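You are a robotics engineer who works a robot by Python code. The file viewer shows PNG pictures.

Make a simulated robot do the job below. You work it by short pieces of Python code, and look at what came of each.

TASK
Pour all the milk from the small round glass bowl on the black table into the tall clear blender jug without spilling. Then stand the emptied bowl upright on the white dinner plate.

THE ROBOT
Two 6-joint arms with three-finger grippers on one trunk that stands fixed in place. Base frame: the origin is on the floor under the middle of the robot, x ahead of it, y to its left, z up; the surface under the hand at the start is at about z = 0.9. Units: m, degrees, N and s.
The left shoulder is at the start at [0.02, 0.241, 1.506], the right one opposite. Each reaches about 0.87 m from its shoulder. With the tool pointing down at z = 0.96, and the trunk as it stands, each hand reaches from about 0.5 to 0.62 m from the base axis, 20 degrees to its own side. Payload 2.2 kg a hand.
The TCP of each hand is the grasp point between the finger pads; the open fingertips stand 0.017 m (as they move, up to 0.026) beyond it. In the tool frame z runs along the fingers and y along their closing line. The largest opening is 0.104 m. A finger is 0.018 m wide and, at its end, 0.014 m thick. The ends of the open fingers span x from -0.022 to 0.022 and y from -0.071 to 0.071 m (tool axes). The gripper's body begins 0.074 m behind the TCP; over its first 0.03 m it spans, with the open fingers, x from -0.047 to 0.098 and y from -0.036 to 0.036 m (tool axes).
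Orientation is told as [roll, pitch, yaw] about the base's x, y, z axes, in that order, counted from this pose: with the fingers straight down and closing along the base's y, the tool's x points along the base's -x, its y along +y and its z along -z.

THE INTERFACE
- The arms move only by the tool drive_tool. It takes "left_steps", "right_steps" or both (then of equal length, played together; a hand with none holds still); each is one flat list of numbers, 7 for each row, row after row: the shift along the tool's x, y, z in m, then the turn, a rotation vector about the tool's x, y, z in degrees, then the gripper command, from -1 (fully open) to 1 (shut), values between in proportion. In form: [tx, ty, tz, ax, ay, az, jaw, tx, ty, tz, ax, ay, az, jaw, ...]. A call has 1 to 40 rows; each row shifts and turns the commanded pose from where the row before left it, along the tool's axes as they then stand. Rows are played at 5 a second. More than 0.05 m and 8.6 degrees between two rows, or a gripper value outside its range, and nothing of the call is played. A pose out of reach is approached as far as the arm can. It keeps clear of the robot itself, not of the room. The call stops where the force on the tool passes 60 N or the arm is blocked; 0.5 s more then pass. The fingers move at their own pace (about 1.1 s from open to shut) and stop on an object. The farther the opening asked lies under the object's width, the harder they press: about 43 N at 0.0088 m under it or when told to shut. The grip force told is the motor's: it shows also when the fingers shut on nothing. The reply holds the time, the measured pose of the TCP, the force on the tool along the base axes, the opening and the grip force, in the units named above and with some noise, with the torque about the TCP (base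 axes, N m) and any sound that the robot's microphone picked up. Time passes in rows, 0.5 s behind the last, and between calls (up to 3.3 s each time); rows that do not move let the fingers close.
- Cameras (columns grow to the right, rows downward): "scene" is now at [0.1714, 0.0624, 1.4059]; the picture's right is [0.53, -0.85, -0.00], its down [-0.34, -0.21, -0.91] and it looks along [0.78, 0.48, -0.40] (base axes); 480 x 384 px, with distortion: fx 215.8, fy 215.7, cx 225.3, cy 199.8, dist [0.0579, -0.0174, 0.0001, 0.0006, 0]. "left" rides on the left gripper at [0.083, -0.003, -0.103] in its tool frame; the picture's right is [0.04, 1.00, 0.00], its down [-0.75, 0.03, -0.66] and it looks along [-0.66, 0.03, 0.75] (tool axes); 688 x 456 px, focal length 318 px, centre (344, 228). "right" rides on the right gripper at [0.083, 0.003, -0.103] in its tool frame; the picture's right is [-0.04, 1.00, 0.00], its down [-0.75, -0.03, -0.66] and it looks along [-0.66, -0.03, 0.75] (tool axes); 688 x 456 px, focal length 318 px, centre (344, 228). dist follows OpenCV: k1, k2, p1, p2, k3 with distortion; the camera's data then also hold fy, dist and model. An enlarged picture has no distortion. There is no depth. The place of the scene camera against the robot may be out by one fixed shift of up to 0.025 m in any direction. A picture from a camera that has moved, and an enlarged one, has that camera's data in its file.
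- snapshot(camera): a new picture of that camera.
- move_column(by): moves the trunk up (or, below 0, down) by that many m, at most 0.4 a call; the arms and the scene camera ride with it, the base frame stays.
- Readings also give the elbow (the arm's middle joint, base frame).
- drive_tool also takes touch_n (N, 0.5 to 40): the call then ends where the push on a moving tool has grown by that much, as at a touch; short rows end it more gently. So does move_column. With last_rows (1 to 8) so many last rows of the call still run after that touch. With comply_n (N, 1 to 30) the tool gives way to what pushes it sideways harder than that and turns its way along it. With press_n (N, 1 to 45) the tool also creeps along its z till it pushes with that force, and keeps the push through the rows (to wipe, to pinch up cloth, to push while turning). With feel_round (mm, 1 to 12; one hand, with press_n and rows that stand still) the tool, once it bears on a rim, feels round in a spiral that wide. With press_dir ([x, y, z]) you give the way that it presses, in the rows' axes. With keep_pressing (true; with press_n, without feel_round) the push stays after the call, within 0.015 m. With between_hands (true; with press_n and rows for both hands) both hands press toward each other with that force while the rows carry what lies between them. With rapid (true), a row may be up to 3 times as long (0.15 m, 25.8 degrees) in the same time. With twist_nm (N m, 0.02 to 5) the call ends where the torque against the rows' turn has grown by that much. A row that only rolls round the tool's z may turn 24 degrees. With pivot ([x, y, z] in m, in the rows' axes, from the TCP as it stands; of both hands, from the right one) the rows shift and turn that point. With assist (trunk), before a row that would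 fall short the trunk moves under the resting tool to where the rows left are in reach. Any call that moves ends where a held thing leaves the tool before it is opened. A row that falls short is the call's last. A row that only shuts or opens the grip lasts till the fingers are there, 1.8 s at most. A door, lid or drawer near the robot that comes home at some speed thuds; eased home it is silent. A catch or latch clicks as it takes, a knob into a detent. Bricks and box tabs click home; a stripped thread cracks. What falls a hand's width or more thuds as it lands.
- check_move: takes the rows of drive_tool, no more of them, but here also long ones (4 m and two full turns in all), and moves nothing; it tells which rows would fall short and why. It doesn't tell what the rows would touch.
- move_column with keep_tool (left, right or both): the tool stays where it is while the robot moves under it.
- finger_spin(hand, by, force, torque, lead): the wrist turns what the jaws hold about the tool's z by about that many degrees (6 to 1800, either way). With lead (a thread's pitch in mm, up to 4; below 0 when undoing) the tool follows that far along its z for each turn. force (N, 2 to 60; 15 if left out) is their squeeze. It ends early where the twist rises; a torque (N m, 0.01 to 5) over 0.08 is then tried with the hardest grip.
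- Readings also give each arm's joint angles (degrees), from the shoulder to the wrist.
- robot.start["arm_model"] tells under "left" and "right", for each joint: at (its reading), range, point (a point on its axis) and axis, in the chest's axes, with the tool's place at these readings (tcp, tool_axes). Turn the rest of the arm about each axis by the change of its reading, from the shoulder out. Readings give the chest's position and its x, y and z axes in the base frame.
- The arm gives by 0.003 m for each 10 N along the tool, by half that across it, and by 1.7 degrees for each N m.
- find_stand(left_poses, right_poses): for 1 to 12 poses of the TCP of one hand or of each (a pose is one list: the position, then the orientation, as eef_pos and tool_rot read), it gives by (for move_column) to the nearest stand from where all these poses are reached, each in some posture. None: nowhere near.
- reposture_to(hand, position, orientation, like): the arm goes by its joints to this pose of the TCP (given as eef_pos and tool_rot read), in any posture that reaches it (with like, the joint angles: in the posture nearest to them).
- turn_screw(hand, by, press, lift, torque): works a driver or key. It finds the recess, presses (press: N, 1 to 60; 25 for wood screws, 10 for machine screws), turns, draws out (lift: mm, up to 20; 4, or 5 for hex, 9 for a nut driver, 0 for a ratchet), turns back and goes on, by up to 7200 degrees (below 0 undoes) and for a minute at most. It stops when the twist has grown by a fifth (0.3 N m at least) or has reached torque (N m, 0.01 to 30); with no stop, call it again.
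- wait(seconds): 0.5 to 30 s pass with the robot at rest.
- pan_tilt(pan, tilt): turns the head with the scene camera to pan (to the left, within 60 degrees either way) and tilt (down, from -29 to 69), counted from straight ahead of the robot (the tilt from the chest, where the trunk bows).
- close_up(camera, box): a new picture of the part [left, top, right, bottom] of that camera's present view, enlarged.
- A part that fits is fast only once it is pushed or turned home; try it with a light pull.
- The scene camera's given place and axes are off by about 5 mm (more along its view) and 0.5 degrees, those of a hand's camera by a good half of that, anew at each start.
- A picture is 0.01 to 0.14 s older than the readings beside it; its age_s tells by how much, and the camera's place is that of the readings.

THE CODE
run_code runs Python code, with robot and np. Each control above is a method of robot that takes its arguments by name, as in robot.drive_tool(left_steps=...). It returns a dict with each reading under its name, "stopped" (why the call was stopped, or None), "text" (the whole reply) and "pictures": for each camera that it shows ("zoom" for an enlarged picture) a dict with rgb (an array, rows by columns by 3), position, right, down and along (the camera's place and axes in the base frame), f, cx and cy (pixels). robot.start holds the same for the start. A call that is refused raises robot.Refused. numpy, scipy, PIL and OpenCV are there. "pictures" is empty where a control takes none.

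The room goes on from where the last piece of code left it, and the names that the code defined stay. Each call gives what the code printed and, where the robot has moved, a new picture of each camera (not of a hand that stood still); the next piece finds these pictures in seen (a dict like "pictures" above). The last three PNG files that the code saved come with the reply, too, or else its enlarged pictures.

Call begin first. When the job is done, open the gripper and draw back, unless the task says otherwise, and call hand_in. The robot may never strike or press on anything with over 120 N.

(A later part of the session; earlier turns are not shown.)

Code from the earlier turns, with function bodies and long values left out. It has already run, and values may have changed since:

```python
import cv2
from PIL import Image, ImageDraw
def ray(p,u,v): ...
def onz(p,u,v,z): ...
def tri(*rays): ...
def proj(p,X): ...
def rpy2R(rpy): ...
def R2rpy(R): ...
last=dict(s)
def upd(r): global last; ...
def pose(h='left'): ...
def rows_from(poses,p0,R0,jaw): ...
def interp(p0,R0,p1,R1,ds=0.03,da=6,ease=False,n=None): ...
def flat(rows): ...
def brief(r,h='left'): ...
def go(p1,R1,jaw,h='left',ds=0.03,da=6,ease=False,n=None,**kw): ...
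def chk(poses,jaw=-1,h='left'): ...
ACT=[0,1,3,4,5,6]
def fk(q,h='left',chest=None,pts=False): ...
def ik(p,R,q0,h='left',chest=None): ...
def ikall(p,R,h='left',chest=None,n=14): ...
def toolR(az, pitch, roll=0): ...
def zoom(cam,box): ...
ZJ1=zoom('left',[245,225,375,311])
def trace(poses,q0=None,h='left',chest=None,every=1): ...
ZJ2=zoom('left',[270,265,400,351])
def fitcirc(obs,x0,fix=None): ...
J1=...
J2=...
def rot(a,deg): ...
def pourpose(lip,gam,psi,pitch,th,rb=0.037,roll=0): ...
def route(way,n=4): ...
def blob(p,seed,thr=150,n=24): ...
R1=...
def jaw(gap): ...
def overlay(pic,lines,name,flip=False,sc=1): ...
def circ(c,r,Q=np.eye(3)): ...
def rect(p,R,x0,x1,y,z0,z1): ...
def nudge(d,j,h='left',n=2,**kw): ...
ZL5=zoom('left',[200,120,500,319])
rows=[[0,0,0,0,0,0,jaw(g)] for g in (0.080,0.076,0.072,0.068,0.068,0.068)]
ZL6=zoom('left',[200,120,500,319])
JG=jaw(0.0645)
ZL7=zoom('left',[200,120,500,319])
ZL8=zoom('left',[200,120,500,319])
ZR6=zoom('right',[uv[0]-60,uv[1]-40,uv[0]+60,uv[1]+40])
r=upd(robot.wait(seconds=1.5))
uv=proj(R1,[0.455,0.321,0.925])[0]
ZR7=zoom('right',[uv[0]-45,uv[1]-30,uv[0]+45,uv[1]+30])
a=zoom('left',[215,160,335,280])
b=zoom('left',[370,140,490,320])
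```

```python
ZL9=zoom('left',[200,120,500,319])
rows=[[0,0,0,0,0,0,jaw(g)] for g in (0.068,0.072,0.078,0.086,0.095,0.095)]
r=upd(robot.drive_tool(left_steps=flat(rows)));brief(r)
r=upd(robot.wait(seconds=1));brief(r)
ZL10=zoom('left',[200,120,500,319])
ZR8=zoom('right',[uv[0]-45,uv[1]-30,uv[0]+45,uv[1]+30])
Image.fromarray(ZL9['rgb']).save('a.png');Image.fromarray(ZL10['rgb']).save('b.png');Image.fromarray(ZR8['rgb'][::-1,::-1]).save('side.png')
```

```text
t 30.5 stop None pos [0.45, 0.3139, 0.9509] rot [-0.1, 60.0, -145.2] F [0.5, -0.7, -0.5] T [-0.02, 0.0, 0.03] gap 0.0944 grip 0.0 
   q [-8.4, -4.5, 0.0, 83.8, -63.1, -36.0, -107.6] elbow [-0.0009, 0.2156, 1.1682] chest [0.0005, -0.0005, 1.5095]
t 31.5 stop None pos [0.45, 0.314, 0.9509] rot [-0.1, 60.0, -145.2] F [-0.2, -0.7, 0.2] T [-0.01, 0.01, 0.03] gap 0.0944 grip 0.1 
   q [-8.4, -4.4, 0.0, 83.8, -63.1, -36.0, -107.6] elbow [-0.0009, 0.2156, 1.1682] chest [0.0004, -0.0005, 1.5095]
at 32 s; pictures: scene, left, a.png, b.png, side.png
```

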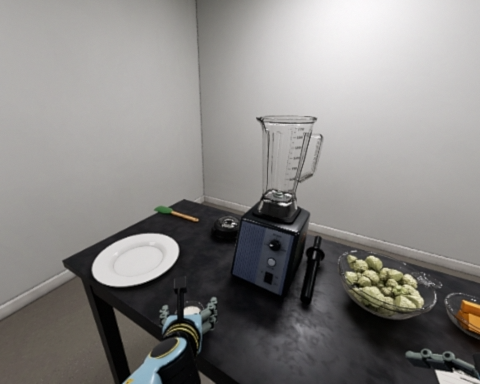

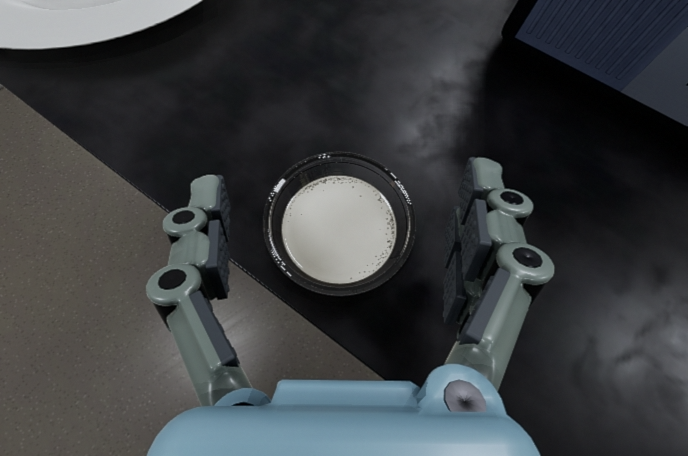

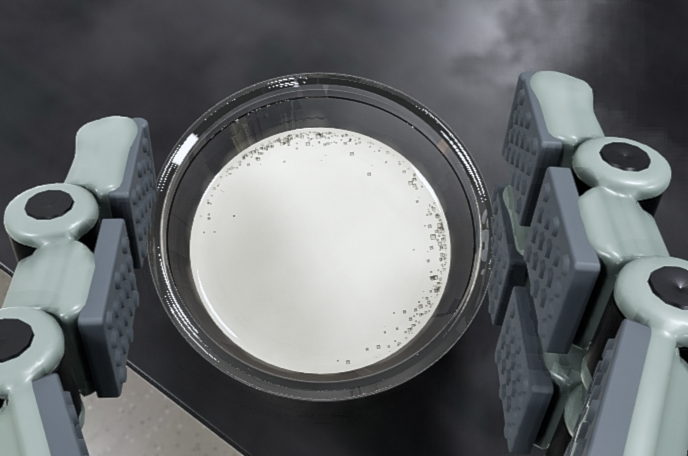

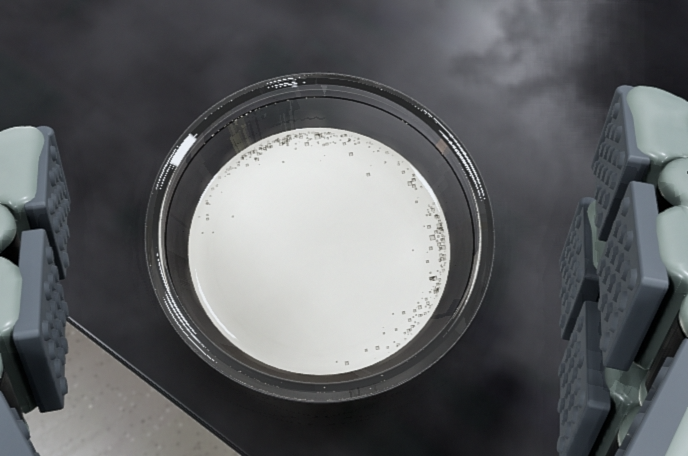

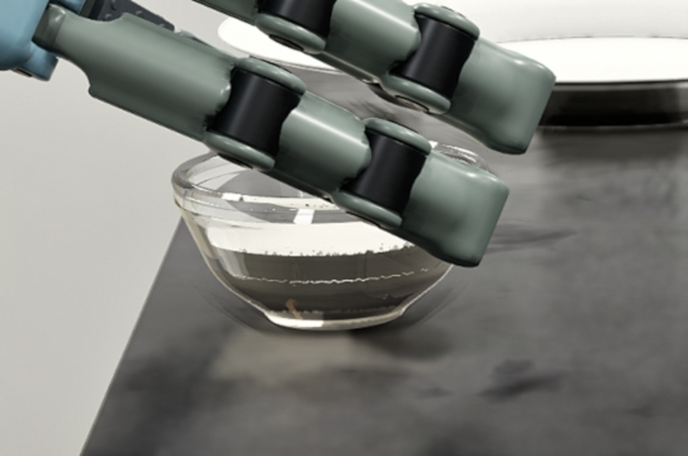

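```python
def rimfit(pic,pts,z=0.9335): return fitcirc([(pic,pts)],[0.455,0.32,z,0.037],{2:z})
print(rimfit(ZL10,[(144,240),(320,72),(494,240),(320,404),(196,120),(444,120),(198,356),(443,356)]))
print('earlier',rimfit(ZL5,[(132,208),(322,28),(513,208),(322,381)]))
def side(c=[0.455,0.321,0.925],w=45):
    uv=proj(R1,c)[0];z=zoom('right',[uv[0]-w,uv[1]-w*2/3,uv[0]+w,uv[1]+w*2/3]);return z['rgb'][::-1,::-1]
def top(): return zoom('left',[200,110,500,309])['rgb']
def sheet(ims,name,cols=3,sc=0.66):
    h,w=int(456*sc),int(688*sc);rows=(len(ims)+cols-1)//cols
    S=Image.new('RGB',(w*cols,h*rows))
    for i,im in enumerate(ims): S.paste(Image.fromarray(np.ascontiguousarray(im)).resize((w,h),Image.LANCZOS),((i%cols)*w,(i//cols)*h))
    S.save(name)
nudge(np.array([0.4495,0.3143,0.9372])-pose()[0],jaw(0.09),n=4,touch_n=4)
rows=[[0,0,0,0,0,0,jaw(g)] for g in (0.084,0.080,0.076,0.072,0.0675,0.0675,0.0675)]
r=upd(robot.drive_tool(left_steps=flat(rows)));brief(r)
JG=jaw(0.0675)
A=[top()];B=[side()]
for k in range(2):
    nudge([0,0,0.0015],JG,n=1);r=upd(robot.wait(seconds=0.6));brief(r)
    A.append(top());B.append(side())
sheet(A+B,'a.png')
```

```text
(array([0.4533, 0.3192, 0.9335, 0.036 ]), np.float64(0.16924655820988477))
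earlier (array([0.4553, 0.3204, 0.9335, 0.0357]), np.float64(0.06561284852121402))
t 32.8 stop None pos [0.449, 0.3146, 0.9379] rot [-0.2, 60.0, -145.2] F [0.0, -0.5, 0.2] T [0.0, 0.0, 0.0] gap 0.0896 grip 0.0 
   q [-7.6, -4.3, 0.0, 80.4, -66.4, -34.8, -103.4] elbow [0.0017, 0.217, 1.1642] chest [0.0006, -0.0004, 1.5095]
t 34.8 stop None pos [0.4492, 0.3138, 0.9371] rot [-0.3, 60.0, -145.4] F [-0.1, -0.5, 0.1] T [0.01, 0.0, 0.01] gap 0.0702 grip 9.1 
   q [-7.6, -4.4, 0.0, 80.4, -66.3, -35.0, -103.6] elbow [0.004, 0.2149, 1.1661] chest [0.0005, -0.0004, 1.5095]
t 35.3 stop None pos [0.449, 0.3155, 0.9384] rot [-0.2, 60.0, -145.4] F [-0.4, 0.1, 0.6] T [-0.02, 0.03, 0.01] gap 0.0702 grip 8.9 
   q [-7.7, -4.2, 0.0, 80.9, -65.7, -35.0, -104.1] elbow [0.0038, 0.2165, 1.1693] chest [0.0005, -0.0004, 1.5095]
t 36.0 stop None pos [0.449, 0.3156, 0.9384] rot [-0.3, 60.0, -145.4] F [0.0, -1.0, 0.3] T [-0.01, 0.01, 0.01] gap 0.0702 grip 9.5 
   q [-7.7, -4.2, 0.0, 80.8, -65.8, -35.0, -104.1] elbow [0.0038, 0.2165, 1.1693] chest [0.0005, -0.0004, 1.5095]
t 36.4 stop None pos [0.4494, 0.3142, 0.9402] rot [-0.3, 60.0, -145.5] F [0.1, -1.2, -0.5] T [-0.04, 0.03, 0.0] gap 0.0702 grip 9.7 
   q [-7.7, -4.4, 0.0, 81.0, -65.6, -35.2, -104.5] elbow [0.0046, 0.213, 1.1662] chest [0.0005, -0.0004, 1.5095]
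t 37.2 stop None pos [0.4495, 0.3142, 0.9402] rot [-0.3, 60.0, -145.4] F [0.5, -0.2, -0.8] T [-0.02, 0.02, 0.02] gap 0.0702 grip 9.1 
   q [-7.7, -4.4, 0.0, 81.0, -65.6, -35.2, -104.5] elbow [0.0046, 0.213, 1.1662] chest [0.0005, -0.0004, 1.5095]
at 37 s; pictures: scene, left, a.png
```

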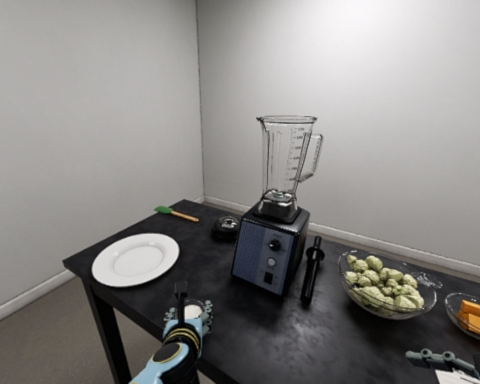

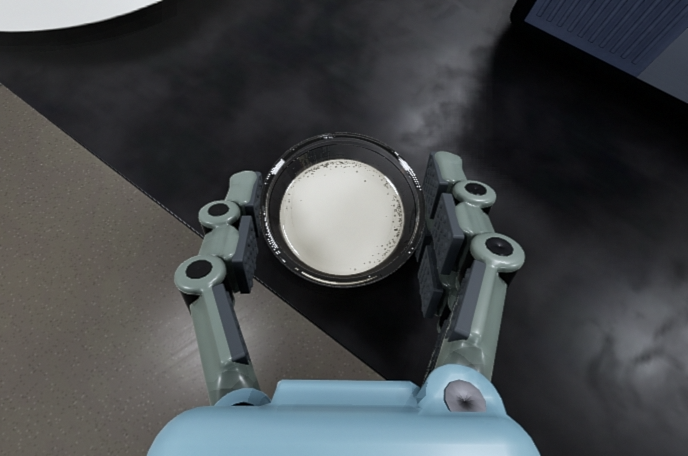

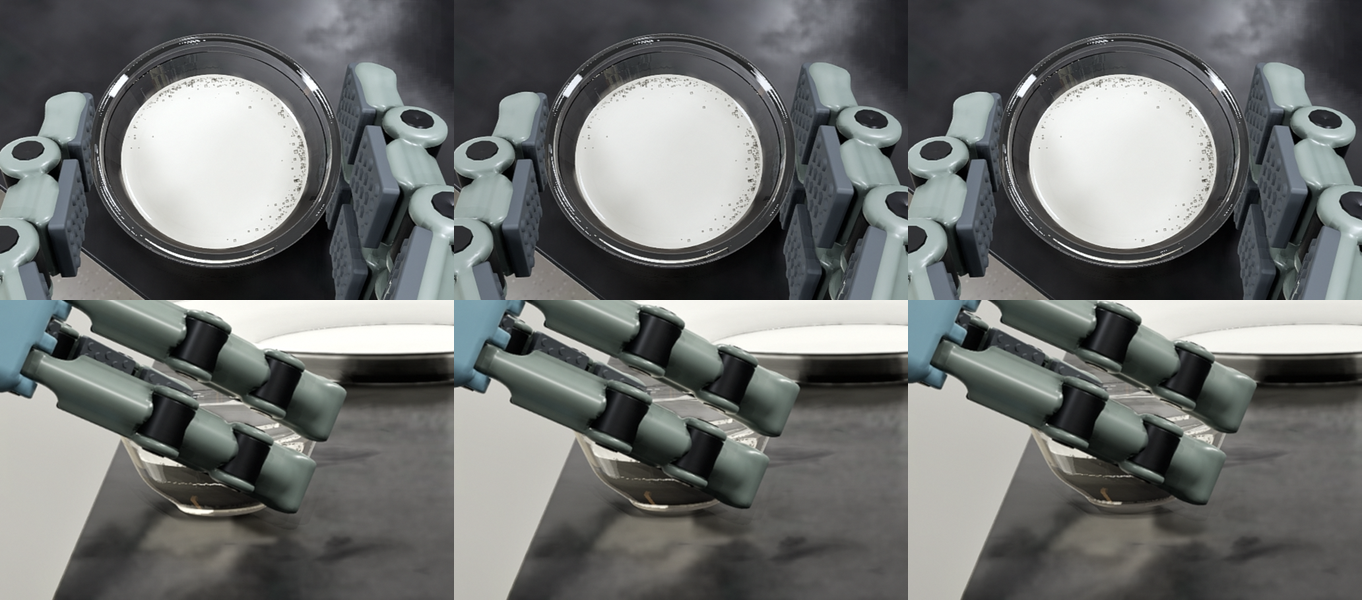

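```python
def milkfit(im):
    g=im.astype(float).min(2);m=(g>0.62*np.percentile(g,97)).astype(np.uint8)
    m=cv2.morphologyEx(m,cv2.MORPH_OPEN,np.ones((7,7)))
    k,lab=cv2.connectedComponents(m);m=(lab==lab[240,325]).astype(np.uint8)
    c=max(cv2.findContours(m,cv2.RETR_EXTERNAL,cv2.CHAIN_APPROX_NONE)[0],key=len)
    e=cv2.fitEllipse(cv2.convexHull(c));return np.round(np.r_[e[0],e[1]],1)
for a in A: print(milkfit(a))
A2=[];B2_=[]
r=upd(robot.wait(seconds=5));brief(r);A2.append(top());B2_.append(side());print(milkfit(A2[-1]))
nudge([0,0,0.002],JG,n=1);r=upd(robot.wait(seconds=2));brief(r);A2.append(top());B2_.append(side());print(milkfit(A2[-1]))
nudge([0.01,0.005,0.0],JG,n=4);r=upd(robot.wait(seconds=2));brief(r);A2.append(top());B2_.append(side());print(milkfit(A2[-1]))
sheet(A2+B2_,'a.png')
```

```text
[325.1 245.1 264.9 284.4]
[325.1 245.1 264.9 284.4]
[325.1 245.1 264.9 284.3]
t 42.2 stop None pos [0.4495, 0.3142, 0.9402] rot [-0.3, 60.0, -145.4] F [-0.2, -0.2, -0.6] T [0.01, -0.01, -0.02] gap 0.0702 grip 9.0 
   q [-7.7, -4.4, 0.0, 81.0, -65.6, -35.2, -104.5] elbow [0.0046, 0.213, 1.1662] chest [0.0005, -0.0004, 1.5095]
[325.1 245.1 264.8 284.3]
t 42.8 stop None pos [0.4493, 0.3127, 0.9425] rot [-0.3, 60.0, -145.4] F [-0.1, 0.4, -0.6] T [-0.01, 0.01, 0.0] gap 0.0702 grip 9.1 
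   q [-7.9, -4.5, 0.0, 81.7, -65.2, -35.3, -105.1] elbow [0.004, 0.2145, 1.1677] chest [0.0005, -0.0005, 1.5095]
t 44.8 stop None pos [0.4493, 0.3127, 0.9423] rot [-0.3, 60.0, -145.4] F [0.7, 0.6, -0.8] T [0.0, 0.02, 0.0] gap 0.0702 grip 9.2 
   q [-7.9, -4.5, 0.0, 81.7, -65.2, -35.3, -105.1] elbow [0.004, 0.2145, 1.1677] chest [0.0005, -0.0004, 1.5095]
[325.2 245.1 264.8 284.2]
t 46.1 stop None pos [0.4592, 0.3179, 0.9435] rot [-0.3, 60.0, -145.4] F [0.2, 0.2, -1.2] T [0.0, 0.02, -0.01] gap 0.0702 grip 9.3 
   q [-6.4, -3.7, 0.0, 80.6, -63.9, -35.5, -105.7] elbow [0.0144, 0.22, 1.1647] chest [0.0005, -0.0004, 1.5095]
t 48.1 stop None pos [0.4591, 0.3177, 0.9434] rot [-0.3, 60.0, -145.4] F [0.0, 0.1, -0.8] T [0.02, 0.01, -0.01] gap 0.0702 grip 9.1 
   q [-6.4, -3.7, 0.0, 80.6, -63.9, -35.5, -105.7] elbow [0.0144, 0.22, 1.1647] chest [0.0005, -0.0004, 1.5095]
[325.2 245.1 264.9 284.4]
at 48 s; pictures: scene, left, a.png
```

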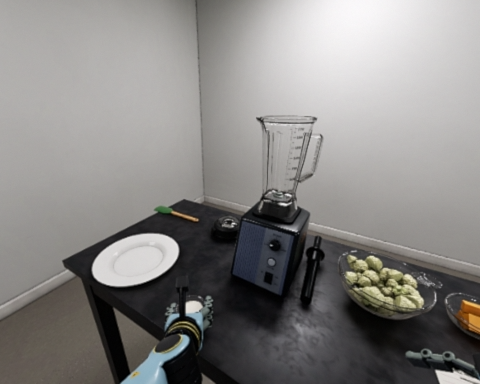

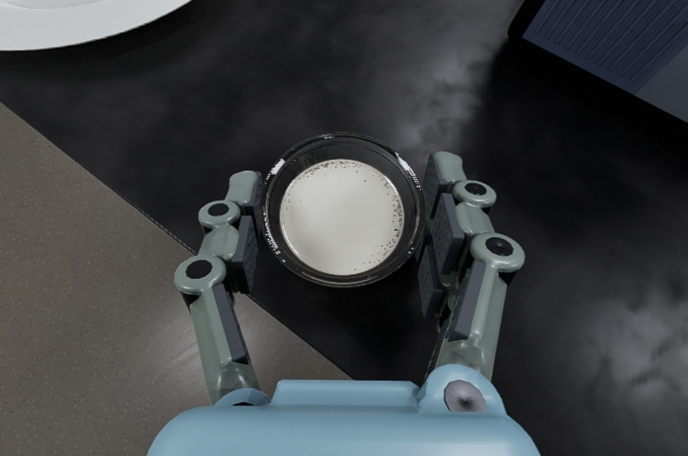

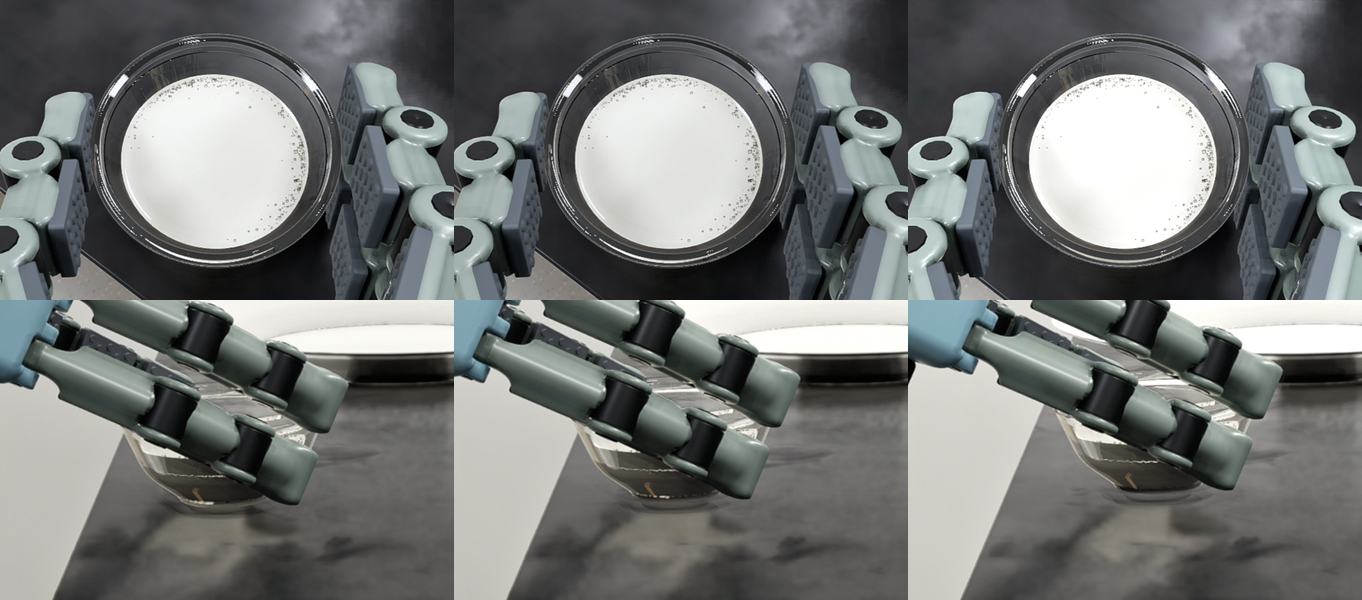

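```python
PGRASP=np.array([0.4492,0.3138,0.9371]);RGRASP=rpy2R([-0.3,60.0,-145.4])
A2=[];B2_=[]
def look():
    A2.append(top());B2_.append(side([0.465,0.33,0.945]));print('   milk',milkfit(A2[-1]))
nudge([0,0,0.012],JG,n=5);look()
p,R=pose()
go(p+[0.0,0.02,0.0],rot([0,0,1],6)@R,JG,ds=0.008,da=2,ease=True);look()
p,R=pose()
ax=rot([0,0,1],41+45+90)@np.array([1,0,0.])
go(p,rot(ax,8)@R,JG,da=1.5,ease=True);upd(robot.wait(seconds=1));look()
go(p,R,JG,da=1.5,ease=True);upd(robot.wait(seconds=1));look()
sheet(A2+B2_,'a.png',cols=4,sc=0.5)
```

```text
t 49.4 stop None pos [0.4604, 0.3203, 0.9552] rot [-0.3, 60.0, -145.4] F [-0.4, -0.3, -0.2] T [0.0, 0.0, -0.03] gap 0.0702 grip 9.4 
   q [-7.0, -3.6, 0.0, 83.3, -61.1, -36.5, -109.0] elbow [0.0067, 0.218, 1.1664] chest [0.0004, -0.0005, 1.5095]
   milk [323.8 245.5 262.8 282.7]
t 51.0 stop None pos [0.4591, 0.3402, 0.9541] rot [-0.1, 60.1, -139.2] F [-0.1, 0.2, -0.4] T [0.0, 0.02, -0.04] gap 0.0702 grip 9.0 
   q [-5.2, -3.0, 0.0, 81.3, -63.5, -41.3, -103.5] elbow [0.0205, 0.2242, 1.1657] chest [0.0008, -0.0005, 1.5095]
   milk [323.6 247.8 259.7 283.2]
t 53.2 stop None pos [0.4587, 0.3397, 0.9545] rot [9.8, 54.1, -130.8] F [0.9, -0.9, -1.0] T [0.04, 0.02, -0.03] gap 0.0702 grip 9.4 
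   q [-6.0, -1.0, 0.0, 85.4, -49.0, -41.8, -109.7] elbow [0.0161, 0.2309, 1.1634] chest [0.0003, -0.0003, 1.5095]
   milk [317.  238.9 268.2 283.9]
t 56.2 stop None pos [0.4603, 0.3389, 0.9551] rot [0.1, 59.7, -139.0] F [0.3, 0.0, -1.6] T [-0.01, -0.03, -0.01] gap 0.0702 grip 9.5 
   q [-5.1, -3.0, 0.0, 81.6, -62.3, -41.5, -104.6] elbow [0.0204, 0.2251, 1.1644] chest [0.0005, -0.0004, 1.5095]
   milk [324.8 244.7 265.2 284.3]
at 57 s; pictures: scene, left, a.png
```

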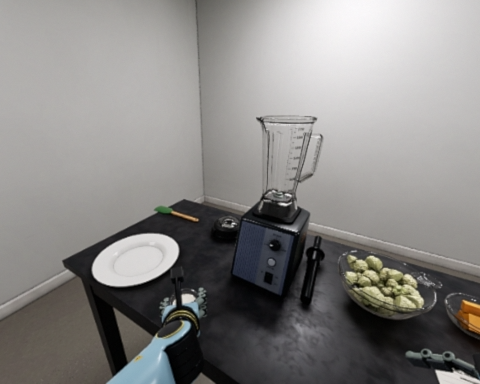

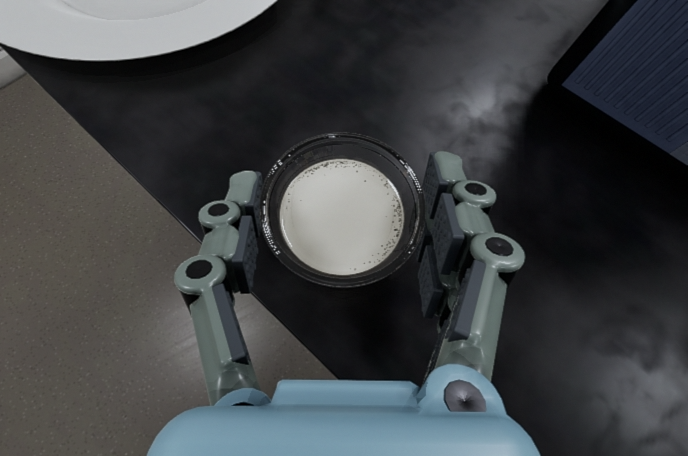

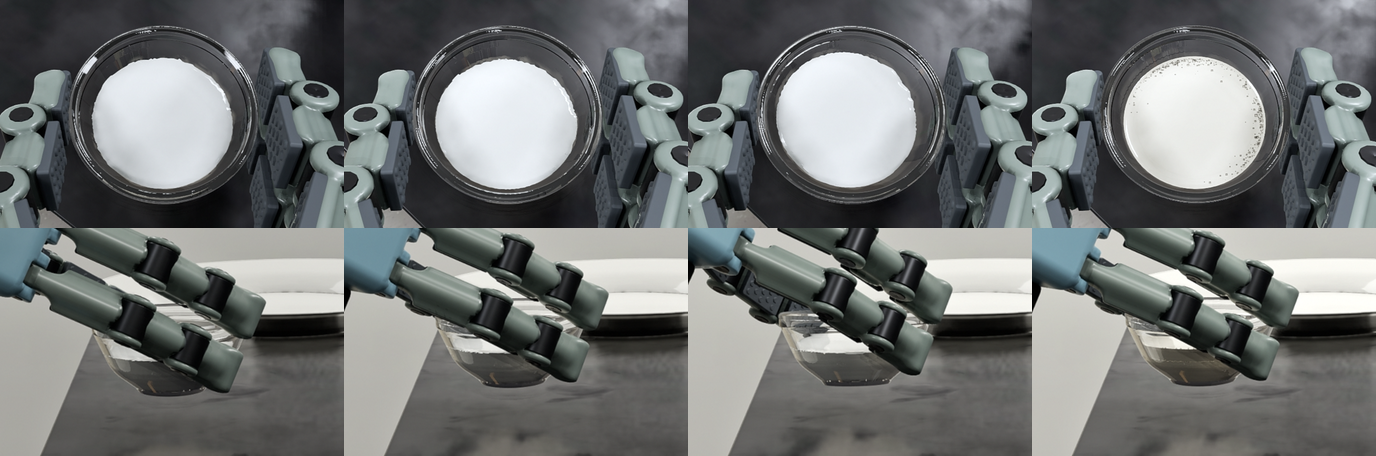

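```python
from scipy.interpolate import CubicSpline
def Rlev(az): return rot([0,0,1],az-34.6)@RGRASP
def smooth(way,azs,n):
    way=np.array(way,float);d=np.r_[0,np.cumsum(np.linalg.norm(np.diff(way,axis=0),axis=1))]
    cs=CubicSpline(d,np.c_[way,azs],bc_type='natural')
    t=np.arange(1,n+1)/n;ss=d[-1]*(t-np.sin(2*np.pi*t)/(2*np.pi))
    return [(cs(x)[:3],Rlev(cs(x)[3])) for x in ss]
def play(poses,j,h='left',check=True,**kw):
    p0,R0=pose(h);rows=rows_from(poses,p0,R0,j)
    if check:
        c=robot.check_move(**{h+'_steps':flat(rows)})
        if 'every row' not in c['text']: print(c['text']);return None
    r=upd(robot.drive_tool(**{h+'_steps':flat(rows)},**kw));brief(r,h);return r
p,R=pose()
P=smooth([p,[0.48,0.37,1.08],[0.54,0.37,1.22]],[41,41,41],30)
play(P,JG);upd(robot.wait(seconds=1));print(milkfit(top()))
```

```text
t 63.6 stop None pos [0.5403, 0.3694, 1.2208] rot [-0.5, 60.1, -139.3] F [-0.9, 0.3, -0.3] T [0.0, 0.01, 0.02] gap 0.0702 grip 9.2 
   q [11.6, 1.4, 0.0, 111.3, -35.5, -74.4, -144.6] elbow [0.1203, 0.2521, 1.1812] chest [0.0006, -0.0004, 1.5095]
[311.8 237.6 270.9 316.2]
at 65 s; pictures: scene, left, 121_zoom.png
```

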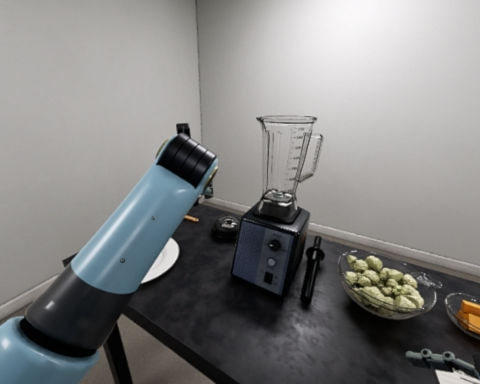

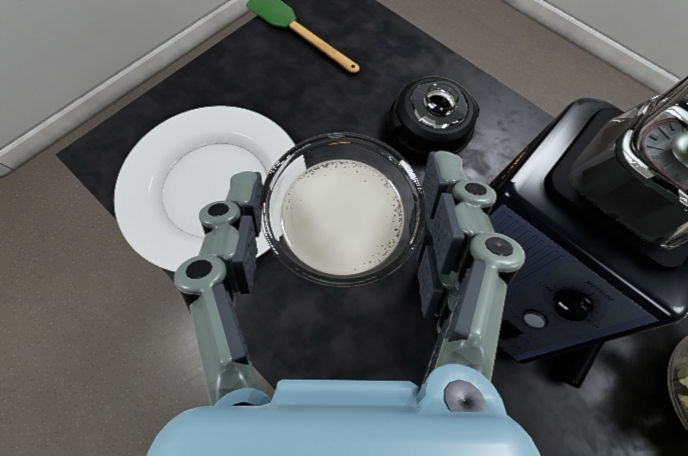

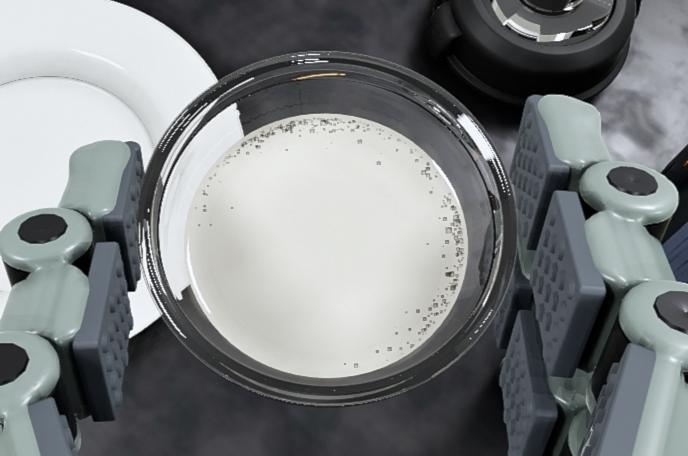

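```python
L5=seen['left']
p,R=pose()
P=smooth([p,[0.59,0.35,1.35],[0.64,0.29,1.46]],[41,42,44],30)
play(P,JG);upd(robot.wait(seconds=1))
L6=robot.snapshot(camera='left')['pictures']['left']
print(proj(L6,[[0.786,0.227,1.365]]))
```

```text
t 71.7 stop None pos [0.6393, 0.2915, 1.4602] rot [0.0, 60.0, -135.9] F [-0.9, 0.0, -1.4] T [0.0, 0.01, -0.02] gap 0.0702 grip 9.6 
   q [51.2, -12.9, 0.0, 94.0, -50.0, -92.4, -157.2] elbow [0.3002, 0.1669, 1.3231] chest [0.0007, -0.0004, 1.5095]
[[533.1552 192.6557]]
at 73 s; pictures: scene, left
```

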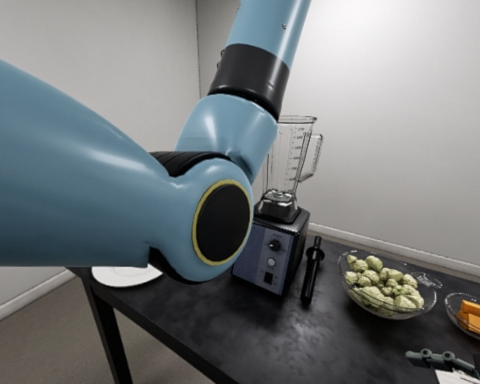

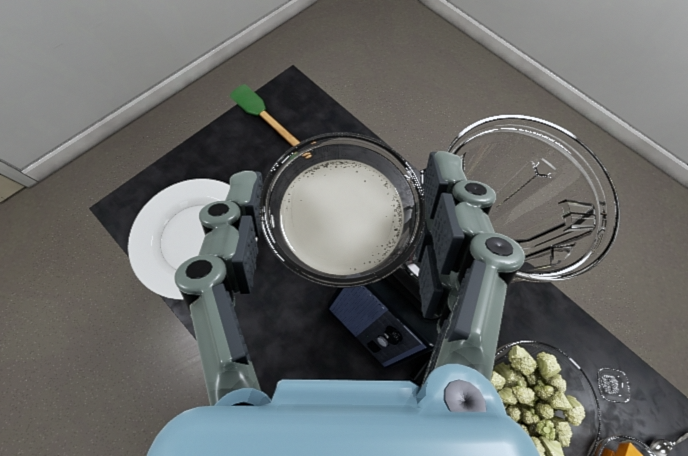

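```python
ZJ6=zoom('left',[400,100,688,291])
overlay(ZJ6,[(circ([0.786,0.227,1.365],0.0717),'red')],'a.png',False,2)
for tg in [(np.array([0.56,-0.24,1.39]),toolR(65,35,180)),(np.array([0.60,-0.22,1.39]),toolR(68,38,180))]:
    mid=(np.array([0.52,-0.22,1.15]),toolR(80,48,180))
    trace(route([pose('right'),mid,tg],2),h='right');chk([mid,tg],h='right')
```

```text
0 [ 0.4808 -0.0995  1.0189] [ 19.  -1.  75.  37. -92. -87.] err 0.0000 elb [ 0.1616 -0.2335  1.1956]
1 [ 0.5004 -0.1598  1.0844] [ 21.   7.  82.  47. -97. -79.] err 0.0000 elb [ 0.1725 -0.2862  1.2038]
2 [ 0.52 -0.22  1.15] [ 25.  17.  85.  59. -99. -70.] err 0.0000 elb [ 0.1882 -0.3422  1.2261]
3 [ 0.54 -0.23  1.27] [  32.   23.   92.   69. -100.  -53.] err 0.0000 elb [ 0.2127 -0.3747  1.2567]
4 [ 0.56 -0.24  1.39] [ 42.  27.  95.  76. -98. -38.] err 0.0000 elb [ 0.2475 -0.396   1.3016]
every row is in reach
0 [ 0.4808 -0.0995  1.0189] [ 19.  -1.  75.  37. -92. -87.] err 0.0000 elb [ 0.1616 -0.2335  1.1956]
1 [ 0.5004 -0.1598  1.0844] [ 21.   7.  82.  47. -97. -79.] err 0.0000 elb [ 0.1725 -0.2862  1.2038]
2 [ 0.52 -0.22  1.15] [ 25.  17.  85.  59. -99. -70.] err 0.0000 elb [ 0.1882 -0.3422  1.2261]
3 [ 0.56 -0.22  1.27] [  36.   19.   87.   65. -102.  -56.] err 0.0000 elb [ 0.236  -0.3536  1.2654]
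4 [ 0.6  -0.22  1.39] [  50.   19.   83.   67. -104.  -45.] err 0.0000 elb [ 0.2882 -0.3532  1.3238]
every row is in reach
at 73 s; pictures: scene, a.png
```

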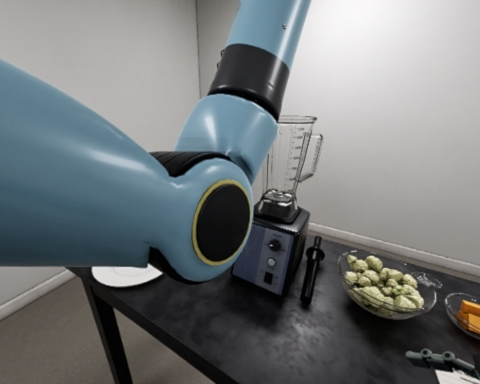

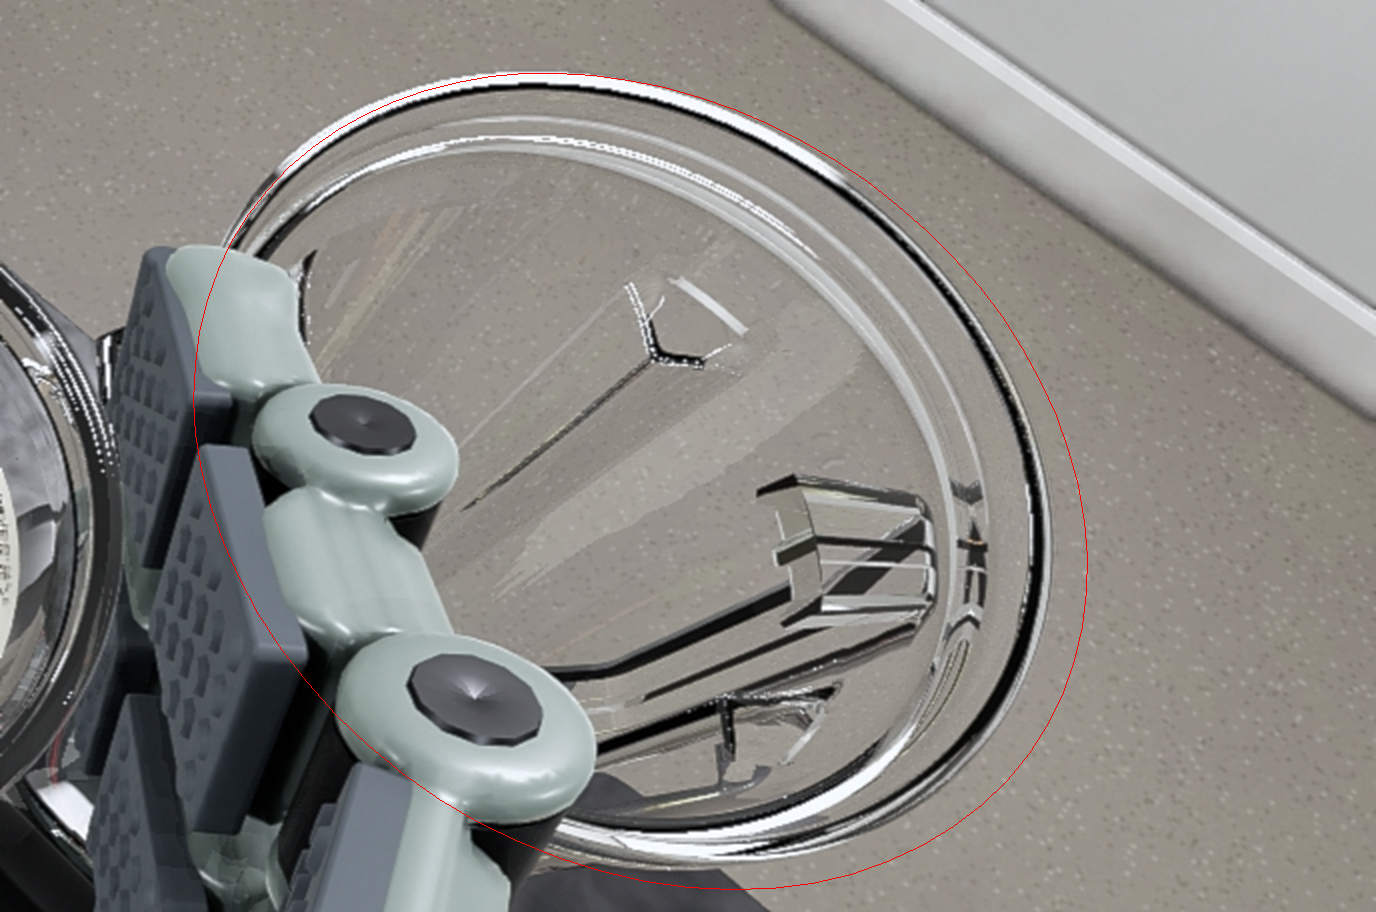

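```python
J6=[(x/2,y/2) for x,y in [(224,243),(280,168),(400,92),(540,71),(700,100),(850,182),(980,315),(1040,450),(1051,550),(1020,690),(940,790),(820,845),(680,860),(560,845)]]
print(fitcirc([(ZJ1,J1),(ZJ2,J2),(ZJ6,J6)],[0.786,0.227,1.365,0.07]))
tg=(np.array([0.58,-0.23,1.40]),toolR(66,37,180));mid=(np.array([0.52,-0.22,1.15]),toolR(80,48,180))
go(*mid,-1,h='right',ds=0.025,ease=True);go(*tg,-1,h='right',ds=0.025,ease=True)
upd(robot.wait(seconds=0.5));brief(last)
R2=robot.snapshot(camera='right')['pictures']['right']
uv=proj(R2,[0.786,0.23,1.38])[0]
ZJ7=zoom('right',[uv[0]-75,uv[1]-50,uv[0]+75,uv[1]+50])
overlay(ZJ7,[(circ([0.786,0.229,1.365],0.069),'red')],'a.png',True,2)
```

```text
(array([0.7806, 0.2319, 1.3721, 0.0689]), np.float64(2.4298806464435403))
t 75.7 stop None pos [0.5213, -0.2192, 1.151] rot [0.0, -41.9, 80.4] F [0.1, 0.3, 0.0] T [-0.01, -0.05, 0.0] gap 0.1041 grip 0.2 
   q [25.5, 16.9, 0.0, 84.5, 58.4, -99.7, -70.6] elbow [0.1863, -0.3411, 1.227] chest [0.0008, -0.0006, 1.5095]
t 80.1 stop None pos [0.5775, -0.2309, 1.399] rot [0.6, -52.8, 65.4] F [0.1, -0.4, 0.2] T [-0.02, -0.03, 0.03] gap 0.1041 grip 0.1 
   q [46.8, 22.6, 0.0, 90.2, 70.9, -102.8, -39.3] elbow [0.2723, -0.3739, 1.3147] chest [0.0008, -0.0007, 1.5095]
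t 80.6 stop None pos [0.639, 0.29, 1.4602] rot [0.0, 60.0, -135.9] F [-1.1, 0.1, -0.8] T [0.01, -0.01, 0.0] gap 0.0702 grip 9.3 
   q [51.2, -13.0, 0.0, 93.9, -50.1, -92.4, -157.2] elbow [0.3017, 0.1661, 1.3234] chest [0.0008, -0.0006, 1.5095]
at 81 s; pictures: scene, right, a.png
```

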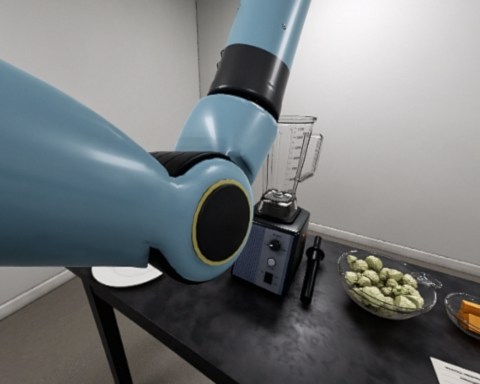

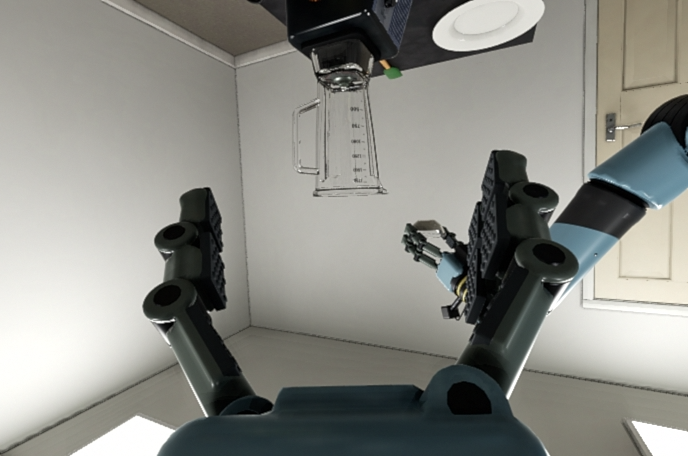

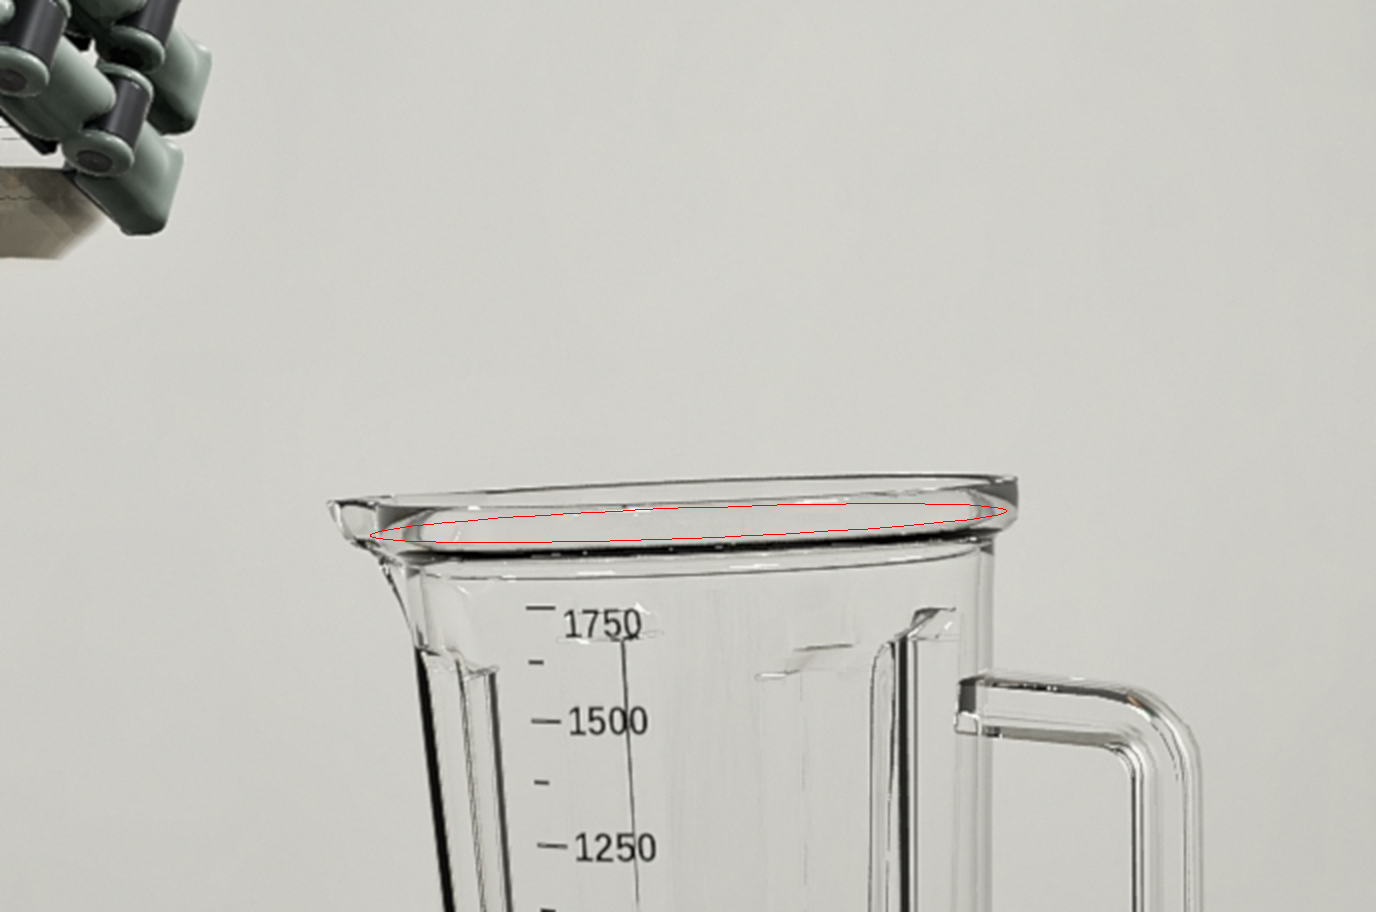

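```python
print(fitcirc([(ZJ6,J6)],[0.786,0.227,1.37,0.07],{2:1.370}))
JC=np.array([0.785,0.233,1.372])
BT=np.array([0.0,0,0.008]);QB=RGRASP.T   # bowl centre, bowl axes (as at grasp) in tool frame
def box(x,y,z,n=4): return np.array([(a,b,c) for a in np.linspace(*x,n) for b in np.linspace(*y,n) for c in np.linspace(*z,n+2)])
bowlpts=np.vstack([circ(BT+QB@np.array([0,0,h]),r,QB) for r,h in [(0.0372,0.002),(0.0372,-0.002),(0.031,-0.016),(0.024,-0.026),(0.016,-0.032)]])
handpts=np.vstack([box((-.024,.024),(.035,.052),(0,.021)),box((-.024,.024),(.035,.066),(-.08,0)),box((-.011,.011),(-.052,-.035),(0,.021)),box((-.012,.012),(-.066,-.035),(-.08,0)),box((-.062,.045),(-.045,.045),(-.25,-.074)),box((.07,.125),(-.025,.025),(-.135,-.085))])
def pour(lip,th,gam=90,psi=-44):
    g=np.radians(gam);u=np.array([np.cos(g),np.sin(g),0]);Q=rot(np.cross([0,0,1],u),th)
    R=Q@Rlev(gam+psi);c=np.array(lip)+Q@(-0.0365*u-np.array([0,0,0.002]))
    return c-R@BT,R
def clear(p,R):
    out=[]
    for pts in (bowlpts,handpts):
        X=p+pts@R.T;rr=np.linalg.norm(X[:,:2]-JC[:2],axis=1)
        dr=np.maximum(0,np.maximum(0.058-rr,rr-0.078));dz=np.maximum(0,X[:,2]-JC[2])
        out.append(np.hypot(dr,dz).min());out.append(X[:,2].min()-JC[2])
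    return np.round(out,3)
def lipat(th): return np.array([0.778,np.interp(th,[0,60,110],[0.228,0.228,0.233]),JC[2]+np.interp(th,[0,20,45,70,110],[0.055,0.042,0.030,0.028,0.034])])
q=np.array(last['left_joint angles'])
for th in [0,10,20,30,45,60,75,90,100,110,120]:
    p,R=pour(lipat(th),th);q,e=ik(p,R,q);print(th,p,clear(p,R),q[ACT].round(0),round(e,4))
chk([pour(lipat(th),th) for th in [0,15,30,45,60,75,90,105,115]],JG)
```

```text
(array([0.7813, 0.2311, 1.37  , 0.0681]), np.float64(0.46014900309955736))
0 [0.7732 0.1865 1.429 ] [0.021 0.021 0.026 0.026] [  78.  -17.   29.  -56.  -76. -120.] 0.0
10 [0.7732 0.1875 1.4297] [0.022 0.019 0.03  0.03 ] [  78.  -15.   34.  -46.  -78. -120.] 0.0
20 [0.7732 0.1897 1.4301] [0.022 0.017 0.029 0.024] [  78.  -13.   37.  -35.  -81. -120.] 0.0
30 [0.7732 0.193  1.4317] [0.023 0.018 0.026 0.02 ] [  78.  -10.   40.  -25.  -83. -118.] 0.0
45 [0.7732 0.2001 1.4328] [0.024 0.019 0.021 0.015] [  77.   -6.   44.  -10.  -85. -115.] 0.0
60 [0.7732 0.209  1.4378] [0.032 0.025 0.021 0.017] [  77.   -1.   45.    6.  -85. -111.] 0.0
75 [0.7732 0.2207 1.4414] [0.041 0.027 0.024 0.018] [  77.    5.   44.   23.  -83. -107.] 0.0
90 [0.7732 0.233  1.4445] [0.047 0.03  0.023 0.019] [  76.   10.   42.   39.  -80. -104.] 0.0
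100 [0.7732 0.2412 1.445 ] [0.049 0.032 0.022 0.021] [  75.   12.   40.   49.  -78. -103.] 0.0
110 [0.7732 0.2491 1.4443] [0.049 0.033 0.022 0.012] [  74.   14.   37.   60.  -75. -103.] 0.0
120 [0.7732 0.2555 1.441 ] [ 0.049  0.033  0.021 -0.014] [  73.   16.   33.   70.  -73. -105.] 0.0
every row is in reach
at 81 s; pictures: scene
```

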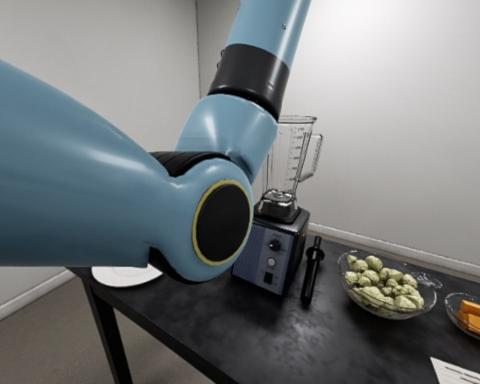

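```python
JC=np.array([0.784,0.232,1.372])
p,R=pose();p1,R1_=pour(lipat(0),0)
P=smooth([p,(p+p1)/2+[0,0,0.012],p1],[44,45,46],26)
print(min(min(clear(*x)[[0,2]]) for x in P))
play(P,JG);upd(robot.wait(seconds=1));brief(last);print(pose()[0]-p1)
def watch(name='w.png',th=None):
    L=robot.snapshot(camera='left')['pictures']['left']
    Rr=robot.snapshot(camera='right')['pictures']['right'];uv=proj(Rr,[0.78,0.225,1.385])[0]
    a=zoom('right',[uv[0]-75,uv[1]-50,uv[0]+75,uv[1]+50])['rgb'][::-1,::-1]
    b=zoom('scene',[232,70,342,158])['rgb']
    c=zoom('left',[150,50,510,289])['rgb']
    return [c,a,b]
sheet(watch(),'w.png',cols=3,sc=0.8)
L=robot.snapshot(camera='left')['pictures']['left']
overlay(L,[(circ(JC,0.069),'red')],'a.png',False,2)
```

```text
0.021
t 86.3 stop None pos [0.7715, 0.1856, 1.4282] rot [-0.8, 60.1, -134.6] F [0.3, -0.1, -0.5] T [-0.04, 0.02, 0.02] gap 0.0702 grip 9.7 
   q [76.8, -17.3, 0.0, 30.9, -56.0, -76.6, -120.9] elbow [0.3441, 0.1407, 1.4626] chest [0.0014, -0.0, 1.5092]
t 87.3 stop None pos [0.7714, 0.1856, 1.4282] rot [-0.8, 60.1, -134.5] F [-0.2, 1.3, -1.1] T [-0.01, 0.0, -0.01] gap 0.0702 grip 9.7 
   q [76.8, -17.3, 0.0, 31.0, -56.0, -76.6, -120.9] elbow [0.3441, 0.1407, 1.4626] chest [0.0013, -0.0001, 1.5092]
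[-0.0018 -0.0009 -0.0008]
at 87 s; pictures: scene, left, w.png, a.png
```

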